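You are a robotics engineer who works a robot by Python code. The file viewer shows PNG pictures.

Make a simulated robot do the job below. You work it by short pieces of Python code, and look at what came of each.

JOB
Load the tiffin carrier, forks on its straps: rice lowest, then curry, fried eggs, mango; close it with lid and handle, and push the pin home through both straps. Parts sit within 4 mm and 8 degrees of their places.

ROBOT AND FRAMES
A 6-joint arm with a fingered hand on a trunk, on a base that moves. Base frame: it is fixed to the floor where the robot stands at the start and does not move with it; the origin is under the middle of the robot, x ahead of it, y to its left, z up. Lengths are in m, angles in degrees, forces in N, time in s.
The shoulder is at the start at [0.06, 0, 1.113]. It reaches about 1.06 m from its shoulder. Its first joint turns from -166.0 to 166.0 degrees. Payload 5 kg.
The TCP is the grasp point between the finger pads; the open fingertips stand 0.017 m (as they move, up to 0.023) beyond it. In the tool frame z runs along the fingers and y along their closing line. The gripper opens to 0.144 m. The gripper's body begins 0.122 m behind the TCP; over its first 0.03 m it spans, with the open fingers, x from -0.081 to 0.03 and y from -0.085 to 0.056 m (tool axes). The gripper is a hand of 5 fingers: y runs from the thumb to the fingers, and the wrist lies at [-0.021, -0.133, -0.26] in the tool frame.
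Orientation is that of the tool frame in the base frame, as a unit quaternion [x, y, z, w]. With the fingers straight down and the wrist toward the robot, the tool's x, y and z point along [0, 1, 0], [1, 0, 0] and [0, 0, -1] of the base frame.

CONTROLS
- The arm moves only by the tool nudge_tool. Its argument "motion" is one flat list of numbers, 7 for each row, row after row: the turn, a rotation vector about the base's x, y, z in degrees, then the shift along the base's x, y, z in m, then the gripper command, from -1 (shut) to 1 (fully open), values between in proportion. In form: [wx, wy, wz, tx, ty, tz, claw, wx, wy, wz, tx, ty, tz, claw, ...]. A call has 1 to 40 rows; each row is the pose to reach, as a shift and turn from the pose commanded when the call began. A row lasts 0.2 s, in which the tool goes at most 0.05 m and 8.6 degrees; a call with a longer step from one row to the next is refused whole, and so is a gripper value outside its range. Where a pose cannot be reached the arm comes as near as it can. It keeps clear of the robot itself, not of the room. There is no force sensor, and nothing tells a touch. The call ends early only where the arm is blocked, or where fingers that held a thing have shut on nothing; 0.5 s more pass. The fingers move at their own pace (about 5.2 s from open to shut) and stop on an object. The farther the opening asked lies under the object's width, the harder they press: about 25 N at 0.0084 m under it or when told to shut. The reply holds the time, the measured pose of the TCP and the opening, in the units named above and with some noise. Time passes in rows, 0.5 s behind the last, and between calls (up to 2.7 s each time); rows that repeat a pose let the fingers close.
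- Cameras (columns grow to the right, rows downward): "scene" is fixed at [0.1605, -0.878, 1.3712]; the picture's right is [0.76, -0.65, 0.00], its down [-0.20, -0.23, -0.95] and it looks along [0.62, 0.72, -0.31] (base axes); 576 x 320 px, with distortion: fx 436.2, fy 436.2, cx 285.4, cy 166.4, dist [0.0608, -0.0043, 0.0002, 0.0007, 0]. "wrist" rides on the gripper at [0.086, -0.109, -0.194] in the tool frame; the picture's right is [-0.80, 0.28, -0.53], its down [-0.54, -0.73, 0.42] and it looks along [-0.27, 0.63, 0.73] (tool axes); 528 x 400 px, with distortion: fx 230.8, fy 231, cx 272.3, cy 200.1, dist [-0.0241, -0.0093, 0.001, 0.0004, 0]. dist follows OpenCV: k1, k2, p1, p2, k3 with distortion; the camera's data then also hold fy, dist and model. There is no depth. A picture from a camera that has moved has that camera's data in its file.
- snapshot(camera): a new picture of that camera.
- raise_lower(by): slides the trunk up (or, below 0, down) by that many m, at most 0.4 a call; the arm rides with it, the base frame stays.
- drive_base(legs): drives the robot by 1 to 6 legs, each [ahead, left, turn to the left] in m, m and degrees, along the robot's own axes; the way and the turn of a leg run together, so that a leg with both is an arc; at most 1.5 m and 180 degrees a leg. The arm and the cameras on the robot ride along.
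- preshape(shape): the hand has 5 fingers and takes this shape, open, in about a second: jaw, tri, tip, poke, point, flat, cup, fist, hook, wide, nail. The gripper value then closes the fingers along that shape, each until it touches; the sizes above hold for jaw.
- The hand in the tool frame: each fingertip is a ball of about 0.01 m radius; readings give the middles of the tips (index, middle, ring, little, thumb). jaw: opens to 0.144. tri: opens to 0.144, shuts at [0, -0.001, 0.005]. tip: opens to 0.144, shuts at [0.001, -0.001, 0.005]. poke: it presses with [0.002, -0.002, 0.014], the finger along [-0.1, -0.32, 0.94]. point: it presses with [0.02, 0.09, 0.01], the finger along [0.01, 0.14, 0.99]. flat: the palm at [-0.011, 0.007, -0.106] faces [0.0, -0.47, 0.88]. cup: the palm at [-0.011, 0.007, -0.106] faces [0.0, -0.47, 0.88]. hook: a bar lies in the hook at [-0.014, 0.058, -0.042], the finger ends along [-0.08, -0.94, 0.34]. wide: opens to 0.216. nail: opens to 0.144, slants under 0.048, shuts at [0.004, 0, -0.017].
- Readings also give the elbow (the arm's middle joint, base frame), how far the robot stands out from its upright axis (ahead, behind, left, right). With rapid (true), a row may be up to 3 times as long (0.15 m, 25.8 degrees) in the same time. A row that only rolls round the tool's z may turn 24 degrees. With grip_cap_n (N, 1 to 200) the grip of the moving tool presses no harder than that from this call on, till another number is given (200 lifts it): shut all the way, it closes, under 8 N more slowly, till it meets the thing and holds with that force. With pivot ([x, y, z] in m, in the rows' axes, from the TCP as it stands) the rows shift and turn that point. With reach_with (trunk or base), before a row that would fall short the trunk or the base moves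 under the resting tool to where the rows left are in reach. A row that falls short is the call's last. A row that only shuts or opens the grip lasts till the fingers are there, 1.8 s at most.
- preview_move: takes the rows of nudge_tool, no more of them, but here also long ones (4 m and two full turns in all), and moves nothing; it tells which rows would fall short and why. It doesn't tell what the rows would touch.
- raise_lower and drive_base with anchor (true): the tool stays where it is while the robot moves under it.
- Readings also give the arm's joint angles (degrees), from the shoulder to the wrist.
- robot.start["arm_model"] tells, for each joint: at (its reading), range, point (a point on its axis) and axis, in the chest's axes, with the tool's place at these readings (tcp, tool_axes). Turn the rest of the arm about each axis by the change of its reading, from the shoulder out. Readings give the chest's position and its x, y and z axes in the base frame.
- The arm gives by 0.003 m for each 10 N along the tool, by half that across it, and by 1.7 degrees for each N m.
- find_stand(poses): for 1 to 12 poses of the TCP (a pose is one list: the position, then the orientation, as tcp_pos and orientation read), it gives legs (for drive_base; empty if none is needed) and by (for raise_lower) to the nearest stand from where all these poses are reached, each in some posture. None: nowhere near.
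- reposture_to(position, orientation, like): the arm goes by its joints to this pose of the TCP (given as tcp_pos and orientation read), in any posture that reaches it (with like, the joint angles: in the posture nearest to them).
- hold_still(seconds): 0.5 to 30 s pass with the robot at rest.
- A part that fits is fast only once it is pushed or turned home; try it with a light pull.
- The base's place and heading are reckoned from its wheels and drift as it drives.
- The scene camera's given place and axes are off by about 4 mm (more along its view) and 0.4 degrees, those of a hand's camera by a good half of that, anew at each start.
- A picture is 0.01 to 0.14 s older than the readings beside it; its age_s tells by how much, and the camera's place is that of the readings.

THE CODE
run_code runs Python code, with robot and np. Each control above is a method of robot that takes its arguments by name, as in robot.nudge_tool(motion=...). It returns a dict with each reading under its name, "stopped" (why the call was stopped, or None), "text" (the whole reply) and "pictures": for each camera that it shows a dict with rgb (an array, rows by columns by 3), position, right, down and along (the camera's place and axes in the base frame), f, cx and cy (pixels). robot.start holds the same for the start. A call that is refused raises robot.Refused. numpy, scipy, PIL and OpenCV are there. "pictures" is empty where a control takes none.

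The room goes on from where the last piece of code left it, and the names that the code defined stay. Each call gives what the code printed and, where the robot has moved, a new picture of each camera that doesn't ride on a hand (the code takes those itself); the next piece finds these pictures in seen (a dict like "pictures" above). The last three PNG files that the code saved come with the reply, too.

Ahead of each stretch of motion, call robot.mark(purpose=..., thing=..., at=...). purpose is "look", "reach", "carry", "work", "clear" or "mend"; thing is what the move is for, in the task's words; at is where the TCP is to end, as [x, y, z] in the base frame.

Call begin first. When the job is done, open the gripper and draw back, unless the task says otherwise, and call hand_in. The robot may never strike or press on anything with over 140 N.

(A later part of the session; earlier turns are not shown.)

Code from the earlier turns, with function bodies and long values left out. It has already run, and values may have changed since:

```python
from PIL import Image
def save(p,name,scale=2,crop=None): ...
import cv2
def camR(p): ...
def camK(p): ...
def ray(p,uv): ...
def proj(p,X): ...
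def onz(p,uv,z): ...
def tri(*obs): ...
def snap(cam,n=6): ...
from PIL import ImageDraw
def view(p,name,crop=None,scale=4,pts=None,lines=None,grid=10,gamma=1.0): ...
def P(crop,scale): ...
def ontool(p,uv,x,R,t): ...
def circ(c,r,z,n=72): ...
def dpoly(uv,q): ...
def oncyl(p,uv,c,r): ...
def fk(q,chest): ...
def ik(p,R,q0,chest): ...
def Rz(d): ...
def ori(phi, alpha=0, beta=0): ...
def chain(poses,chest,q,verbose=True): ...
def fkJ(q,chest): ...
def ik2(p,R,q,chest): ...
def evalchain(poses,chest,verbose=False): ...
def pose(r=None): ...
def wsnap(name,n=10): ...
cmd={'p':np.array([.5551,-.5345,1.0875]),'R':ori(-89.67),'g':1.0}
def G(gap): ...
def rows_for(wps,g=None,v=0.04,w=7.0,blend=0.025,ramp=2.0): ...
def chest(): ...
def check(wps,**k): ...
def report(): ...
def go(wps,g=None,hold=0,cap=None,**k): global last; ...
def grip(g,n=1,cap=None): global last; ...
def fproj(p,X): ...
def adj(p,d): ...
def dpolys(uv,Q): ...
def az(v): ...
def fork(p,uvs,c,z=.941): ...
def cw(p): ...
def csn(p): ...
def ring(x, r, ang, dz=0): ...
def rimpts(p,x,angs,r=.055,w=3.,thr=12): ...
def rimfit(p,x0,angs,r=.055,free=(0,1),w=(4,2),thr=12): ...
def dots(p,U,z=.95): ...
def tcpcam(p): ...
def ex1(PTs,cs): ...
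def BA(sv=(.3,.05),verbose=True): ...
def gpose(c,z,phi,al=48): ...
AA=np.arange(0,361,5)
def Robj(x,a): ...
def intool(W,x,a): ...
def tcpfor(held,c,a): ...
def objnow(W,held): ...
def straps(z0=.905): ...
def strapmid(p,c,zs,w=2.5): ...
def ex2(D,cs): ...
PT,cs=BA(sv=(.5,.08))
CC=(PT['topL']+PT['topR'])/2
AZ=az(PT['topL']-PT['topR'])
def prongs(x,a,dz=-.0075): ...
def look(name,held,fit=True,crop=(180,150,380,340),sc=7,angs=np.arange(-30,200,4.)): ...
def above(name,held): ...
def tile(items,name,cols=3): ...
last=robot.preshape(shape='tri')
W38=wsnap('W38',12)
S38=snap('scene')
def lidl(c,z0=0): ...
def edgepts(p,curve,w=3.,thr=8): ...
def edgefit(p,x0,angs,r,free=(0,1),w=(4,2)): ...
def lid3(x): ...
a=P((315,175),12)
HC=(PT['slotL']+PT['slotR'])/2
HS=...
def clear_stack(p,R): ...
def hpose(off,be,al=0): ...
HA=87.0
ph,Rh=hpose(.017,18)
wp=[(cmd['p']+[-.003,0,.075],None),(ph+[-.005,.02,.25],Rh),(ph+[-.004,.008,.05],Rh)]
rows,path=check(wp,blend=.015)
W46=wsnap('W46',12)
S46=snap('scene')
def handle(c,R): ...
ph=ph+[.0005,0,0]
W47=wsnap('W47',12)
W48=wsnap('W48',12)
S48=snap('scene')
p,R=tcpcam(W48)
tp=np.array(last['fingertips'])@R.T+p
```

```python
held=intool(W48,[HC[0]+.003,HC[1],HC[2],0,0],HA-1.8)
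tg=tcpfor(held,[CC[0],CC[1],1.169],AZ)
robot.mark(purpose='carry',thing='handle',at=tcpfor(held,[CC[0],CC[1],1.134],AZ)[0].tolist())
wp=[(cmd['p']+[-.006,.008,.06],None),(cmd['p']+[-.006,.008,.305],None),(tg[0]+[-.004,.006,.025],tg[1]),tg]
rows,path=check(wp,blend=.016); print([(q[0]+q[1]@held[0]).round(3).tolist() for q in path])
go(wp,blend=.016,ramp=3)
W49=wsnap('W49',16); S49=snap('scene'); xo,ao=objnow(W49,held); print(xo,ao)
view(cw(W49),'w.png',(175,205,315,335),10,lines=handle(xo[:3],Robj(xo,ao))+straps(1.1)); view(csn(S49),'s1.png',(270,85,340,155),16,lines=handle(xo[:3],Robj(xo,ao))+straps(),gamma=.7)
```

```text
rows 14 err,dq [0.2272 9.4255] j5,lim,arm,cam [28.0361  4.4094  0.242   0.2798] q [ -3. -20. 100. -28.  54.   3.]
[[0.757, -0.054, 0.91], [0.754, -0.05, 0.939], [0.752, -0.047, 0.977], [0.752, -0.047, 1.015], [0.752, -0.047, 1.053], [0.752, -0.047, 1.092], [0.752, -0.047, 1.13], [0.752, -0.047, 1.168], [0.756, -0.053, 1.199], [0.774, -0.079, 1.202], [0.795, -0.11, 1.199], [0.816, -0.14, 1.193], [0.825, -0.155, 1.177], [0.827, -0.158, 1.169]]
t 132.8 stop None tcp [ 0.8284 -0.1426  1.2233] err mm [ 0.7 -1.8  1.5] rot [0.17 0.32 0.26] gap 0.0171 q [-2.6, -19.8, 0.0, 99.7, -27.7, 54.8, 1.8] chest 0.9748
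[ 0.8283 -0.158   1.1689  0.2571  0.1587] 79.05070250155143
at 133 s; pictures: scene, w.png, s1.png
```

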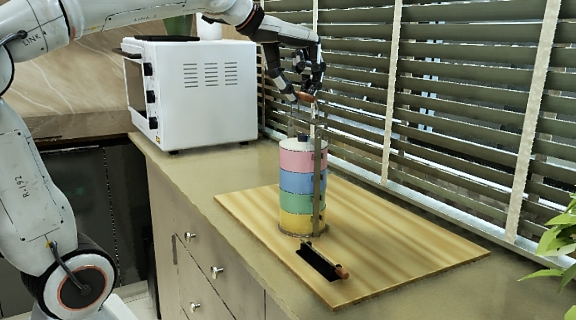

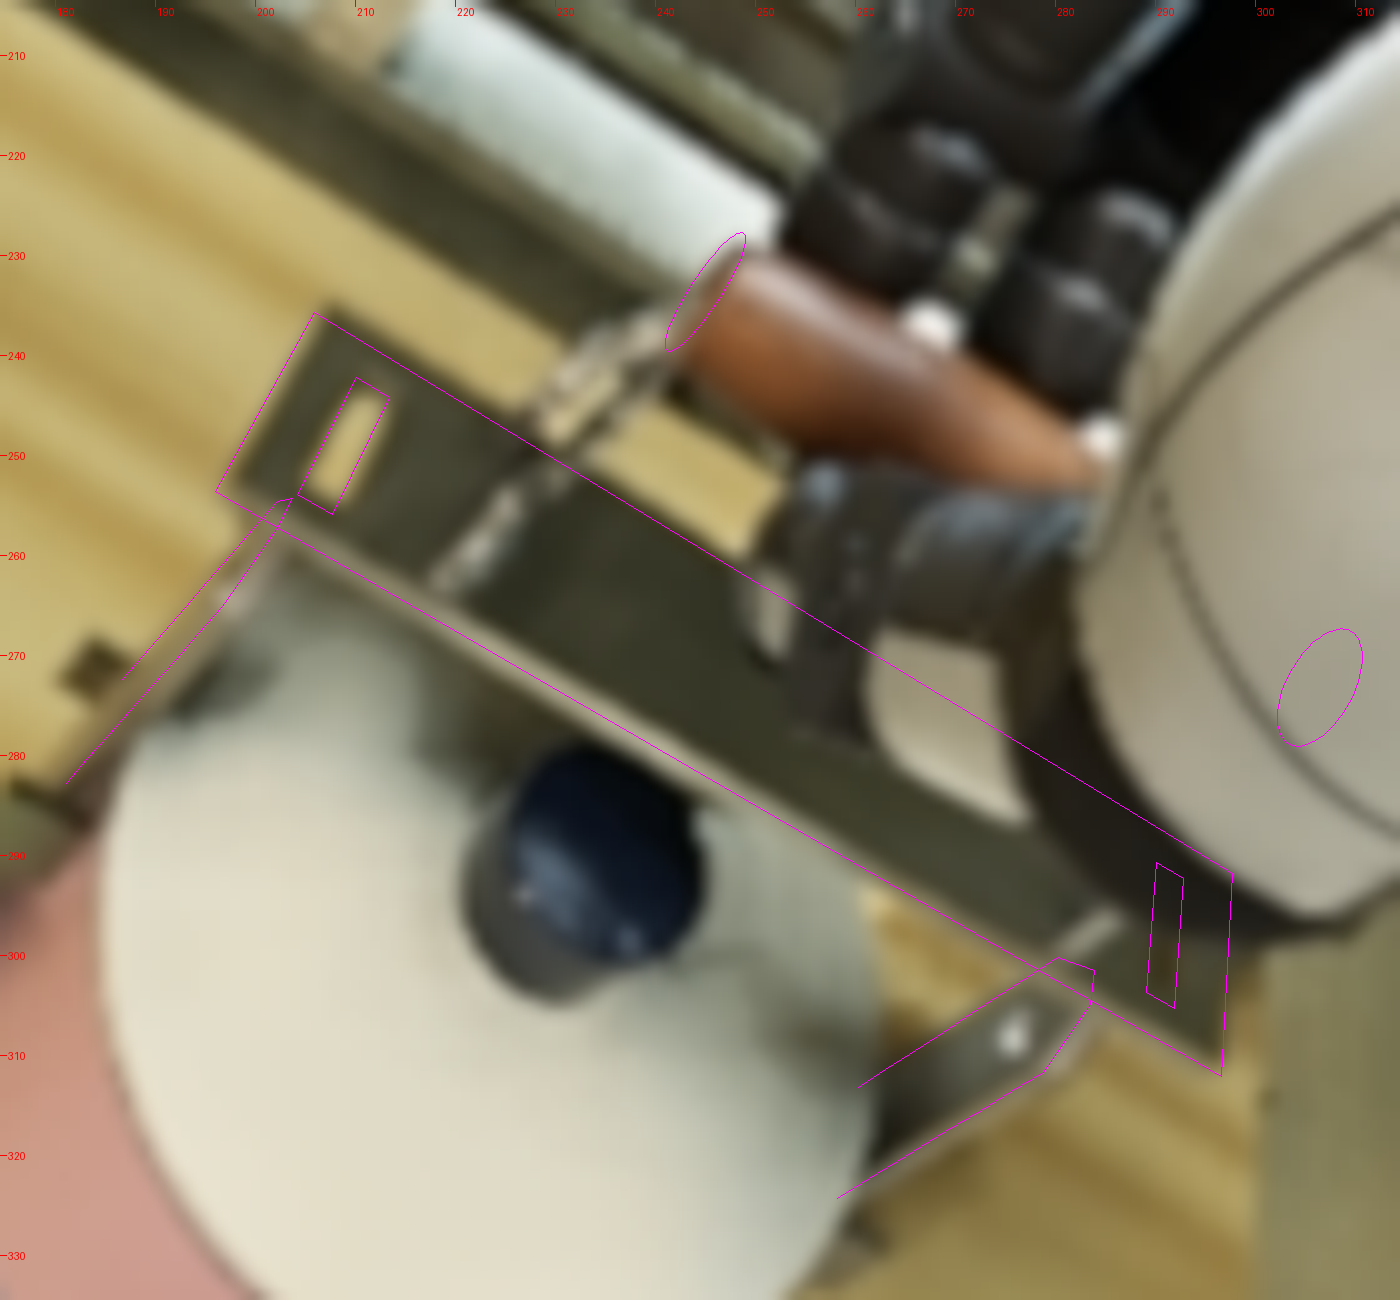

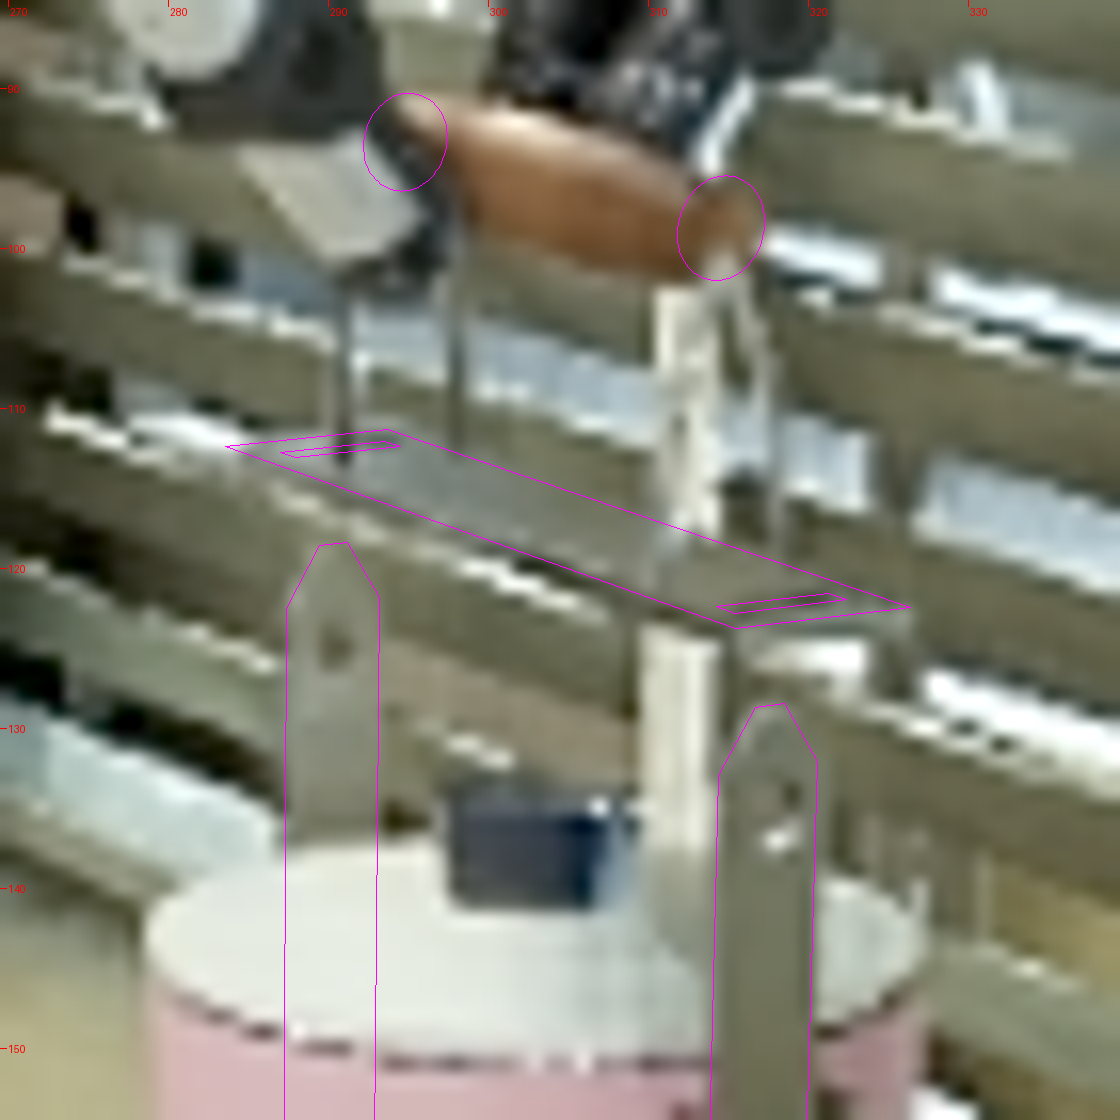

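```python
EA=Rz(AZ)[:,0]; EC=-Rz(AZ)[:,1]; EZ=np.array([0,0,1.])
def cf(X): d=np.array(X)[...,:3]-[CC[0],CC[1],0]; return np.stack([d@EA,d@EC,d@EZ],-1)*1000
def wf(a,c,z): return np.array([CC[0],CC[1],0])+(np.multiply.outer(a,EA)+np.multiply.outer(c,EC)+np.multiply.outer(z,EZ))/1000
def rect(p,fn,r1,r2,sc=20,step=2,gamma=1):
    u=np.arange(r1[0],r1[1],np.sign(r1[1]-r1[0])/sc); v=np.arange(r2[0],r2[1],np.sign(r2[1]-r2[0])/sc); U,V=np.meshgrid(u,v)
    uv=fproj(p,fn(U,V).reshape(-1,3)).reshape(*U.shape,2).astype(np.float32)
    rgb=(255*(p['rgb']/255.)**gamma).astype(np.uint8)
    im=Image.fromarray(cv2.remap(rgb,uv[...,0],uv[...,1],cv2.INTER_CUBIC)); d=ImageDraw.Draw(im)
    for a_ in range(int(np.ceil(min(r1)/step)*step),int(max(r1)),step):
        x=abs(a_-r1[0])*sc; d.text((x-6,0),str(a_),fill=(255,0,0))
        for b_ in range(int(np.ceil(min(r2)/step)*step),int(max(r2)),step):
            y=abs(b_-r2[0])*sc; d.rectangle([x-.5,y-.5,x+.5,y+.5],fill=(255,0,255)); d.text((0,y-5),str(b_),fill=(255,0,0))
    return im
def hcat(ims,name):
    M=Image.new('RGB',(sum(i.width+6 for i in ims),max(i.height for i in ims))); x=0
    for i in ims: M.paste(i,(x,0)); x+=i.width+6
    M.save(name)
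p=cw(W49)
hcat([rect(p,lambda a,z:wf(a,0*a-8,z),(70,48),(1172,1125)),rect(p,lambda a,c:wf(a,c,0*a+1167.5),(74,48),(20,-20)),rect(p,lambda c,z:wf(0*c-57.5,c,z),(-14,14),(1172,1125))],'w.png')
xl,_=edgefit(p,[*CC[:2],1.107],np.arange(100,240,4.),.0562); print(cf(xl),cf(xo))
view(p,'w1.png',(175,225,315,335),11)
```

```text
edge [ 0.8277 -0.1591  1.107   0.      0.    ] n 35 / 35 rms 0.16
[  -1.354    0.7   1107.   ] [  -0.1758    1.1315 1168.8931]
at 133 s; pictures: w.png, w1.png
```

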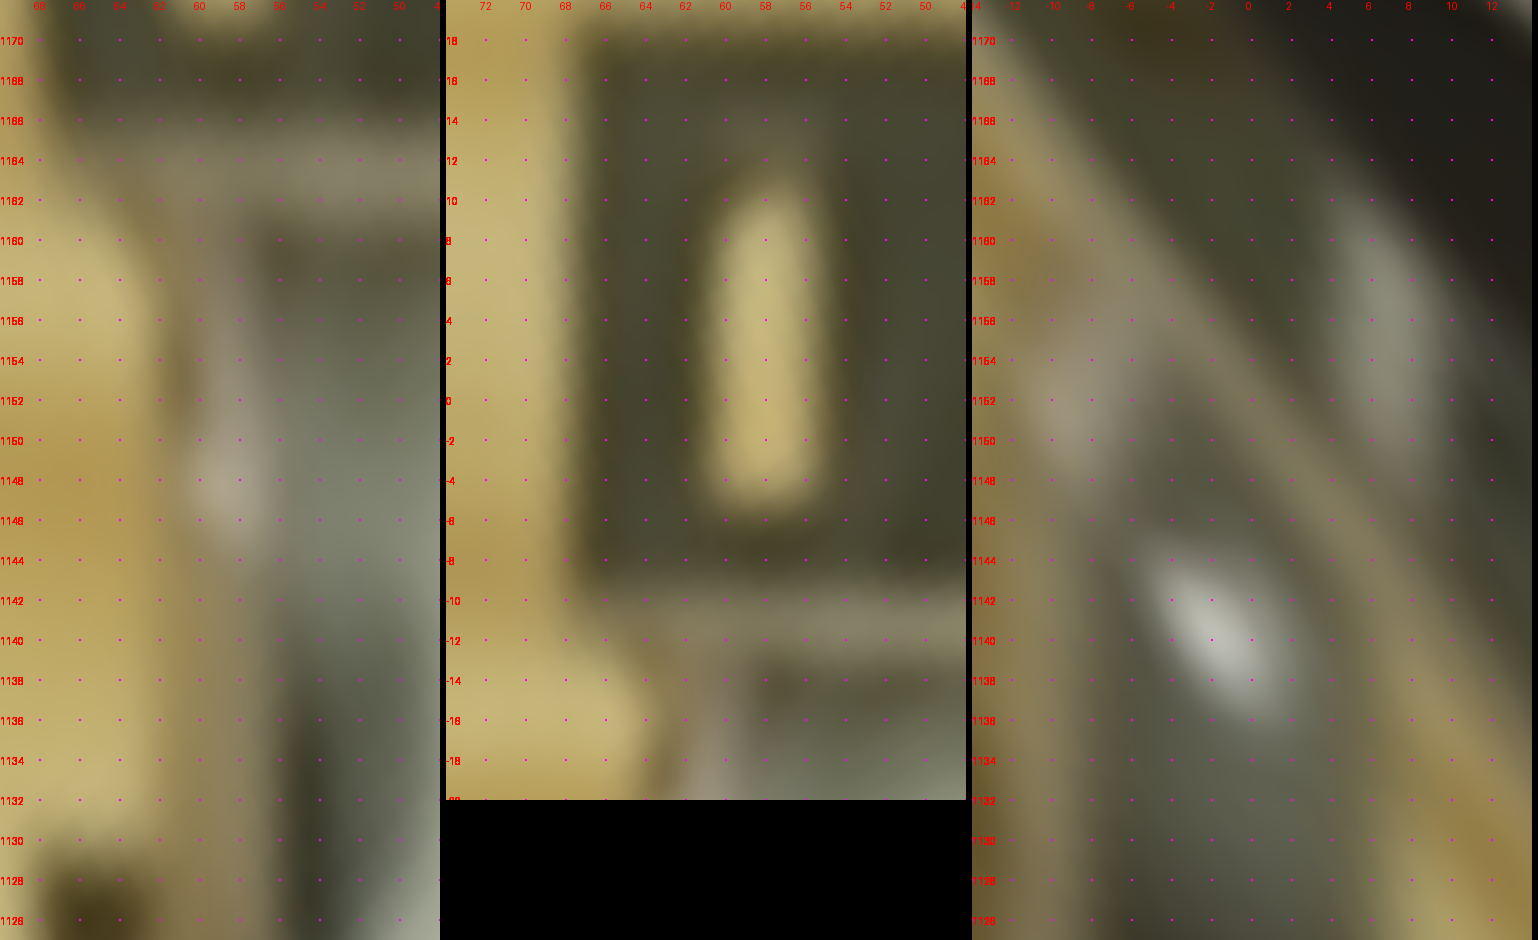

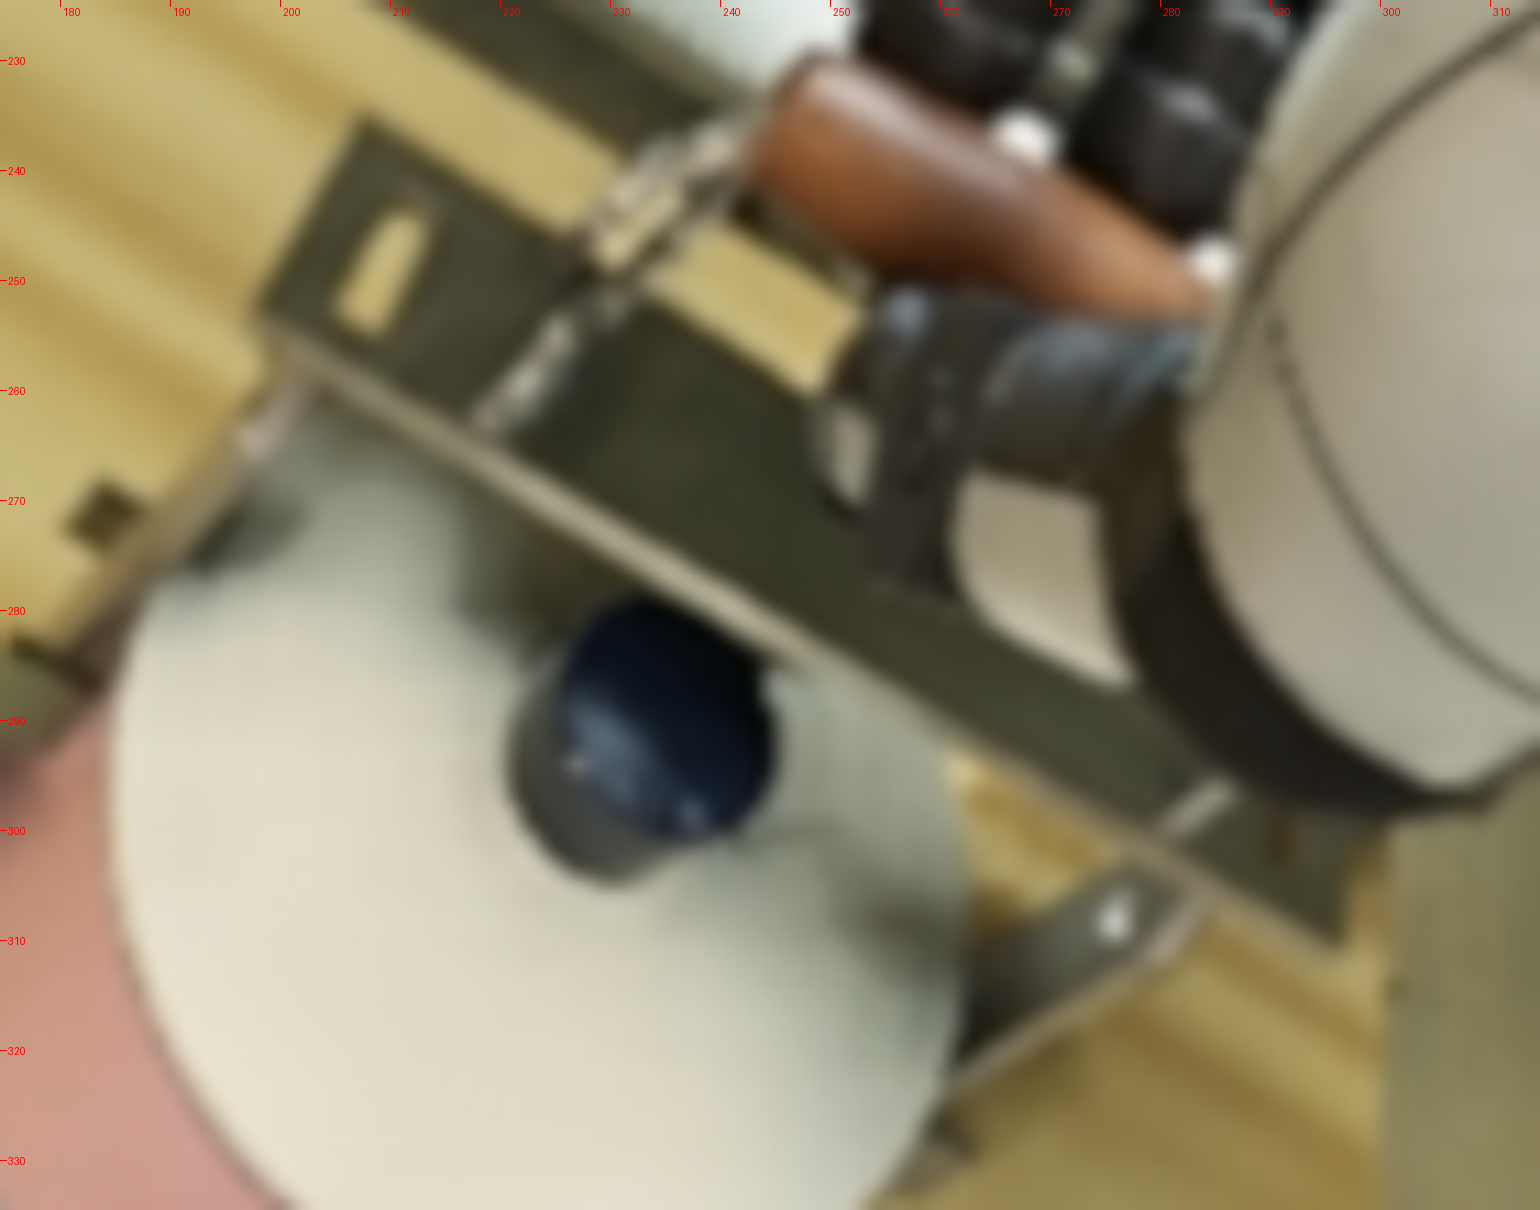

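```python
p=cmd['p']-EC*.0014; R=Rz(.2)@cmd['R']
go([(p-[0,0,.004],R),(p-[0,0,.019],R)],v=.004,blend=.001)
W50=wsnap('W50',16); S50=snap('scene'); xo,ao=objnow(W50,held); print(cf(xo),xo[3:],ao)
view(cw(W50),'w.png',(175,205,315,335),10); view(csn(S50),'s1.png',(270,85,340,155),16,gamma=.7)
```

```text
t 134.7 stop None tcp [ 0.8266 -0.1409  1.2027] err mm [ 0.3 -0.4 -0.1] rot [0.16 0.16 0.07] gap 0.0164 q [-2.9, -20.8, 0.0, 103.4, -27.8, 51.7, 4.0] chest 0.9748
[   1.3916   -1.0767 1147.6757] [0.1866 0.3446] 79.0953720156896
at 135 s; pictures: scene, w.png, s1.png
```

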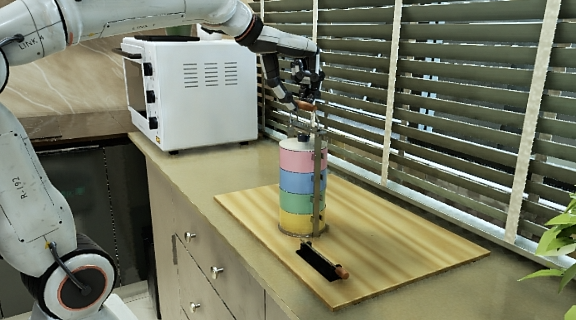

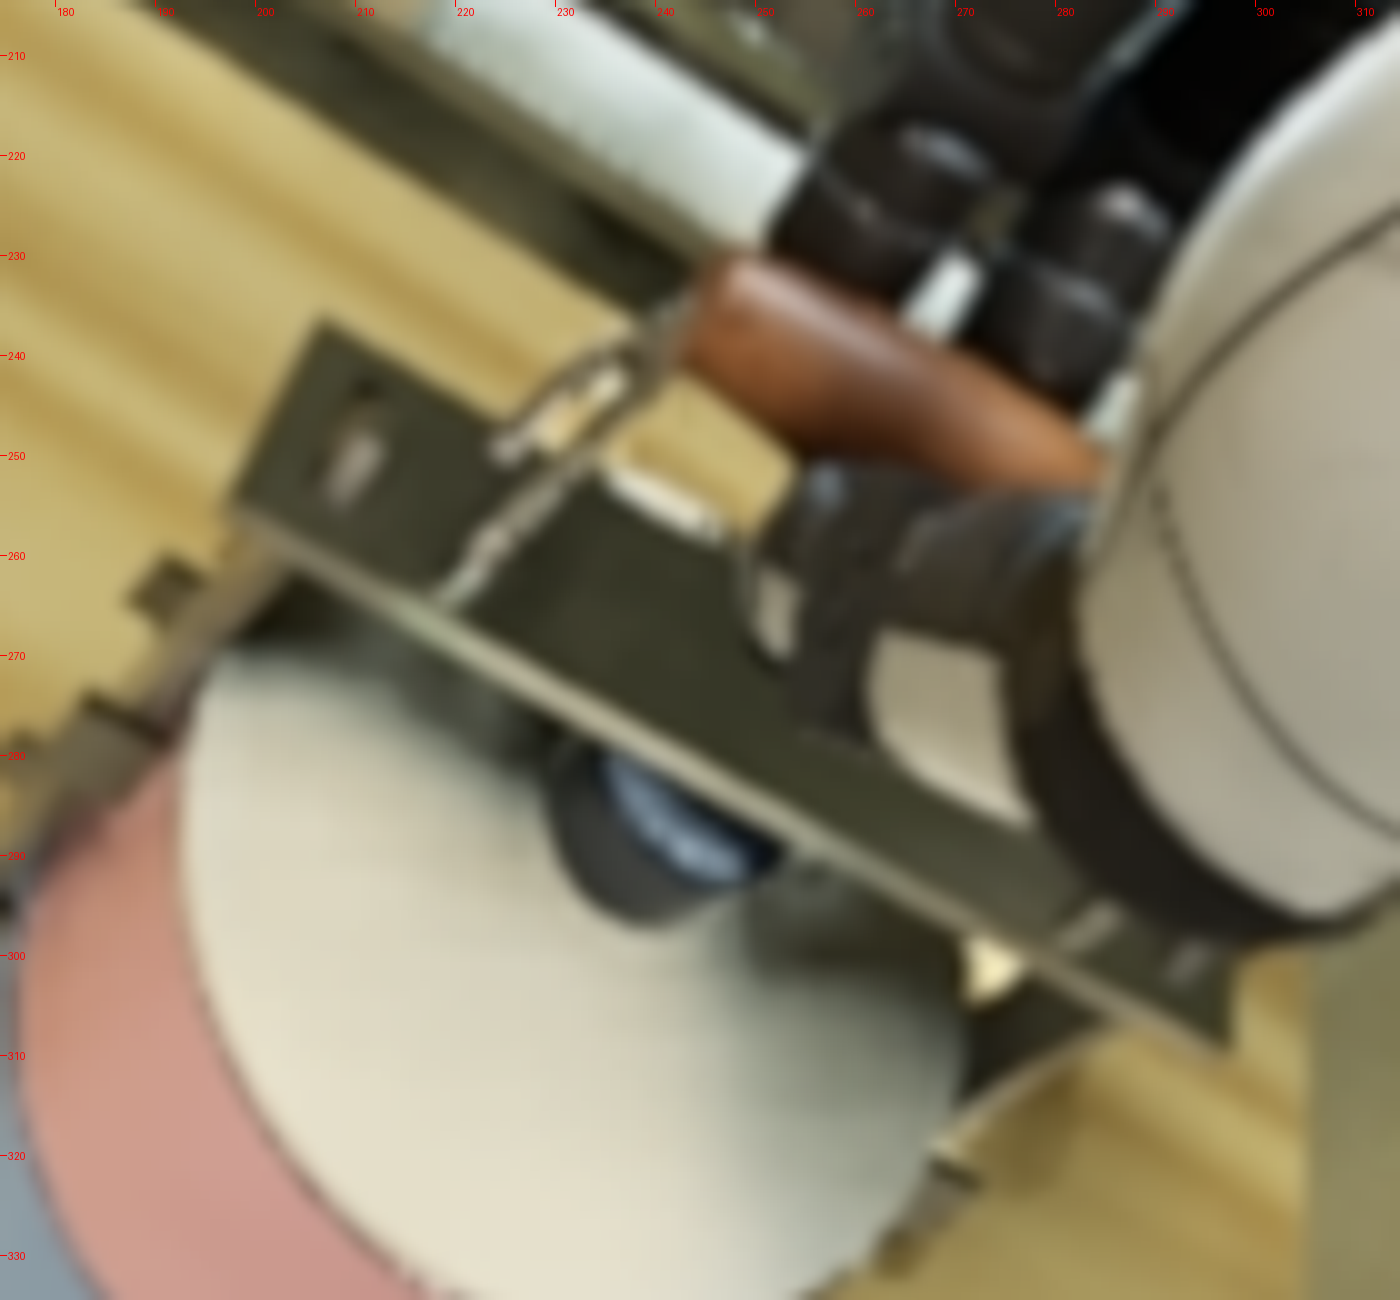

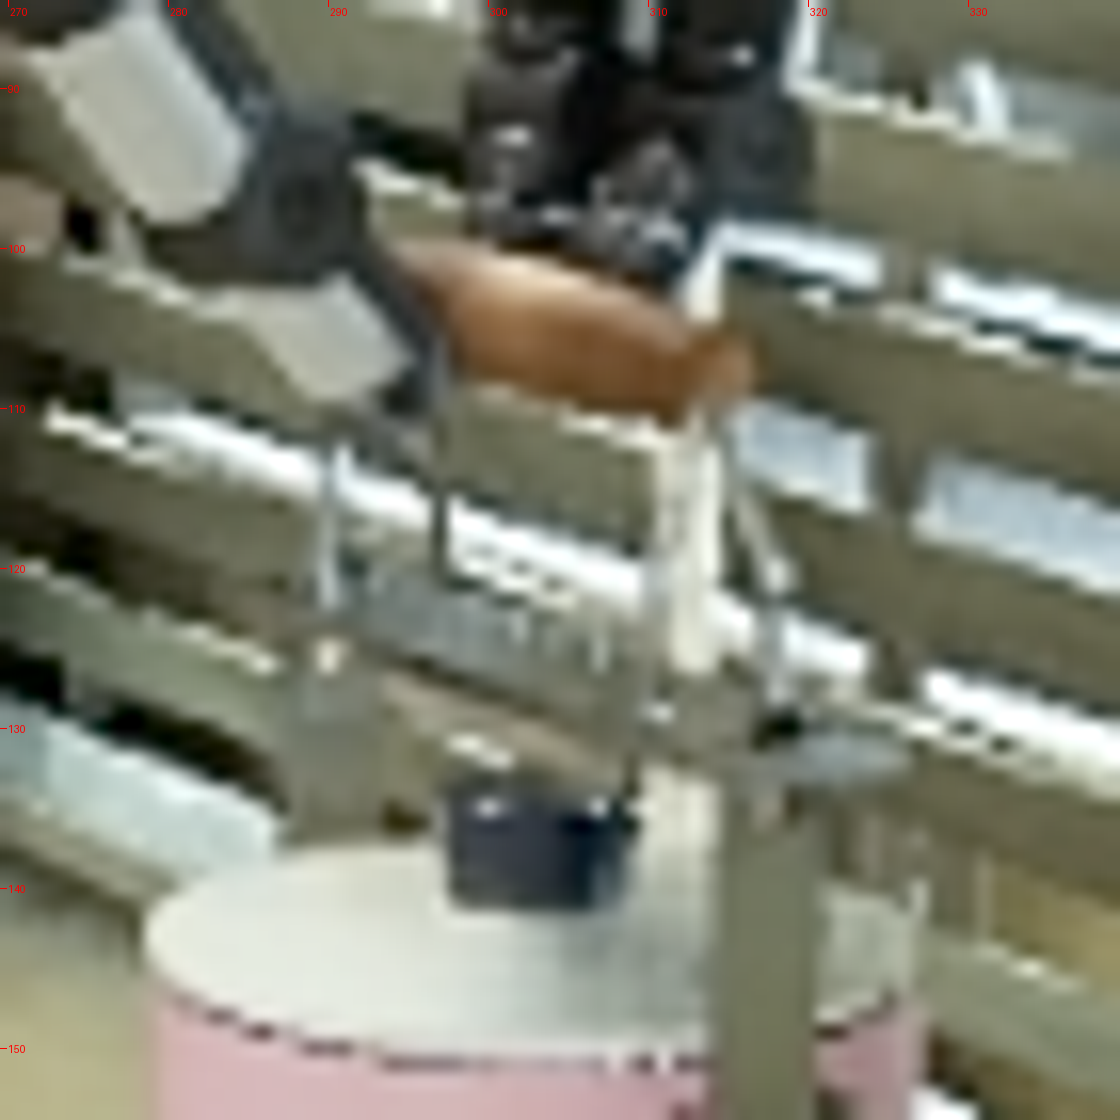

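```python
go([(cmd['p']-[0,0,.0175],None)],v=.005)
W51=wsnap('W51',16); S51=snap('scene'); xo,ao=objnow(W51,held); print(cf(xo),xo[3:],ao)
view(cw(W51),'w.png',(175,205,315,335),10,lines=handle(np.r_[CC[:2],1.134],Rz(AZ))); view(csn(S51),'s1.png',(270,90,340,160),16,gamma=.7,lines=handle(np.r_[CC[:2],1.134],Rz(AZ)))
```

```text
t 136.3 stop None tcp [ 0.8268 -0.1402  1.1877] err mm [0.5 0.3 2.4] rot [-0.01  0.02  0.04] gap 0.0169 q [-3.0, -21.4, 0.0, 106.0, -27.9, 49.2, 5.8] chest 0.9749
[   2.0082    0.1781 1133.8527] [ 0.1508 -0.0074] 79.09273168371139
at 136 s; pictures: scene, w.png, s1.png
```

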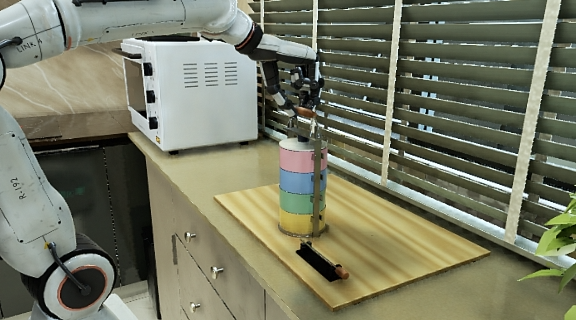

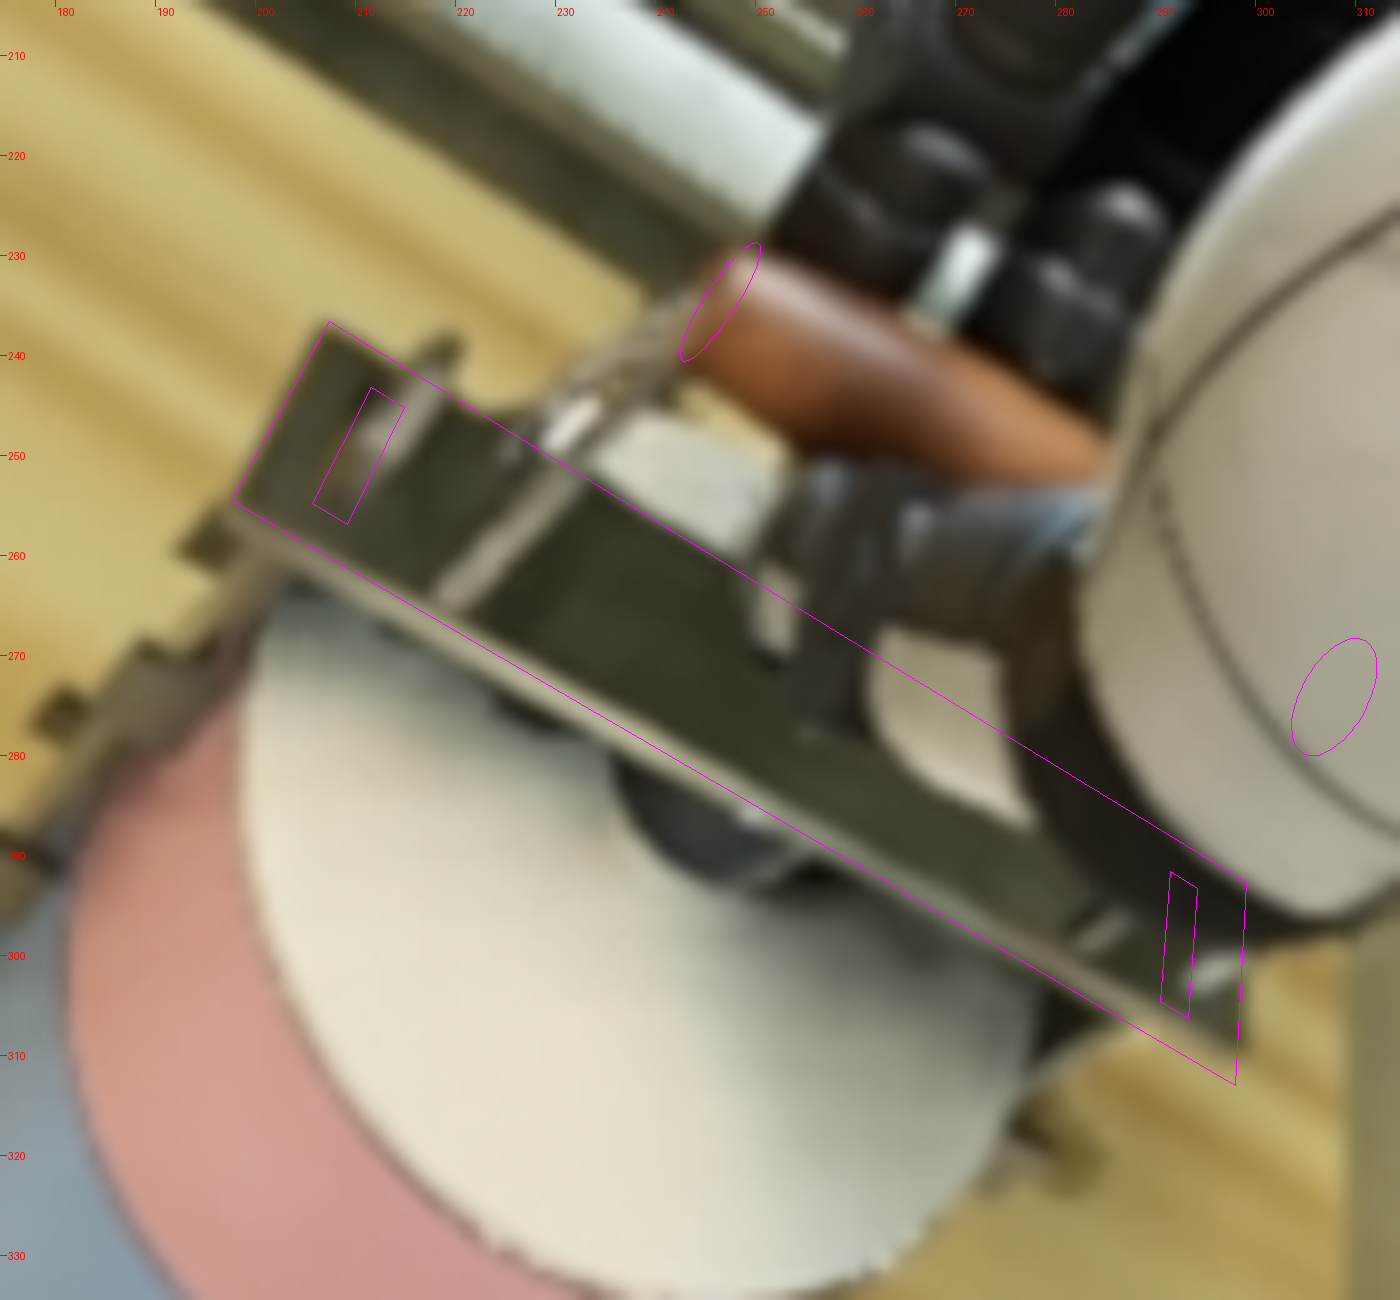

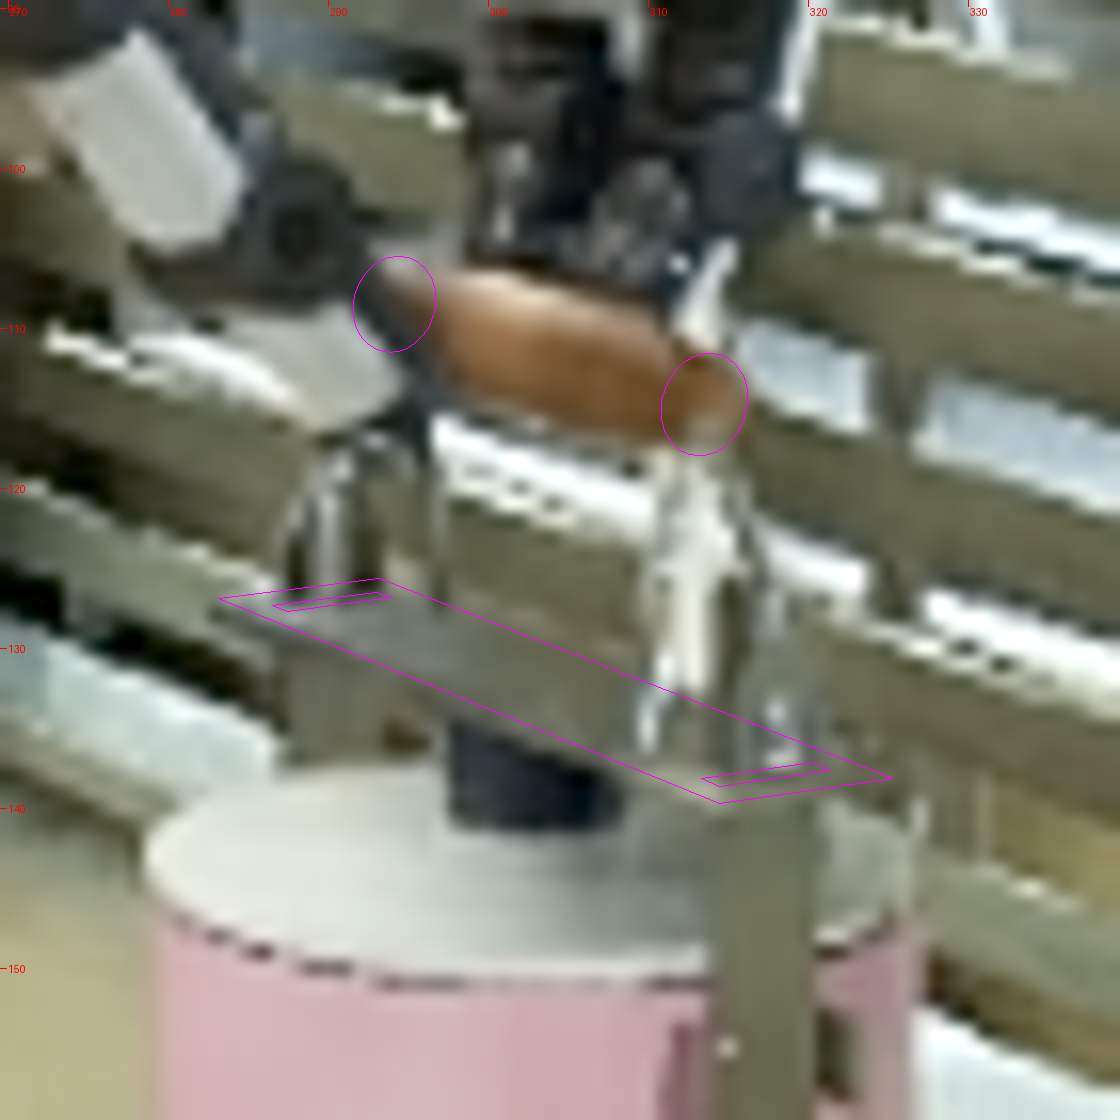

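```python
robot.mark(purpose='clear',thing='handle',at=(cmd['p']+[-.015,0,.05]).tolist())
grip(G(.045),1)
W52=wsnap('W52',12)
PK=np.array([.7202,-.387,.919]); Rp=ori(AZ-180)
robot.mark(purpose='reach',thing='pin',at=(PK+[0,0,.005]).tolist())
wp=[(cmd['p']+[-.015,0,.065],None),([.735,-.33,1.22],ori(AZ-180,0,6)),(PK+[0,0,.2],Rp)]
check(wp+[(PK,Rp)],blend=.015); go(wp,blend=.015,g=1.0)
W53=wsnap('W53',12)
last=robot.preshape(shape='tip'); print(last['fingertips'])
go([(PK+[0,0,.05],Rp)],g=G(.042),v=.010); print(last['fingertips'])
W54=wsnap('W54',12); S54=snap('scene')
p,R=tcpcam(W54); tp=np.array(last['fingertips'])@R.T+p
view(cw(W54),'w.png',(110,150,330,330),7,pts=np.r_[tp,[PT[k] for k in ('pintip','pinneck','pinend')]]); view(csn(S54),'s1.png',(280,170,400,295),9,pts=np.r_[tp,[PT[k] for k in ('pintip','pinneck','pinend')]],gamma=.7)
view(cw(W53),'w1.png',(80,20,300,320),4.5,pts=[PT[k] for k in ('pintip','pinneck','pinend','holeL','holeR')])
```

```text
t 138.0 stop None tcp [ 0.8262 -0.1405  1.185 ] err mm [-0.1  0.  -0.3] rot [0.09 0.25 0.05] gap 0.0453 q [-3.0, -21.4, 0.0, 106.4, -27.8, 49.0, 5.8] chest 0.9748
[[0.0123, 0.0313, 0.0051], [-0.0116, 0.0323, 0.0052], [-0.0352, -0.0111, -0.0799], [-0.0516, -0.0116, -0.0887], [0.0002, -0.0345, 0.0047]]
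rows 17 err,dq [0.2367 9.1253] j5,lim,arm,cam [39.3493 20.478   0.2614  0.2012] q [ 41. -10. 127.  22.  39. -61.]
t 141.4 stop None tcp [ 0.7195 -0.387   1.1198] err mm [-0.7 -0.   0.8] rot [ 0.07 -0.09  0.23] gap 0.1371 q [40.8, -14.0, 0.0, 102.1, 0.6, 70.7, -54.1] chest 0.9748
[[0.0013, 0.0819, 0.0041], [-0.0124, -0.0052, -0.0641], [-0.0355, -0.0106, -0.078], [-0.0522, -0.0117, -0.0878], [0.0005, -0.0839, 0.0027]]
t 147.6 stop None tcp [ 0.7207 -0.3866  0.9686] err mm [ 0.5  0.4 -0.4] rot [ 0.07 -0.09  0.23] gap 0.0387 q [40.6, -12.5, 0.0, 121.8, 14.8, 47.2, -57.7] chest 0.9748
[[0.0005, 0.0304, 0.006], [-0.0112, -0.0064, -0.0672], [-0.0355, -0.0106, -0.078], [-0.0522, -0.0117, -0.0878], [-0.0002, -0.0334, 0.0053]]
at 148 s; pictures: scene, w.png, s1.png, w1.png
```

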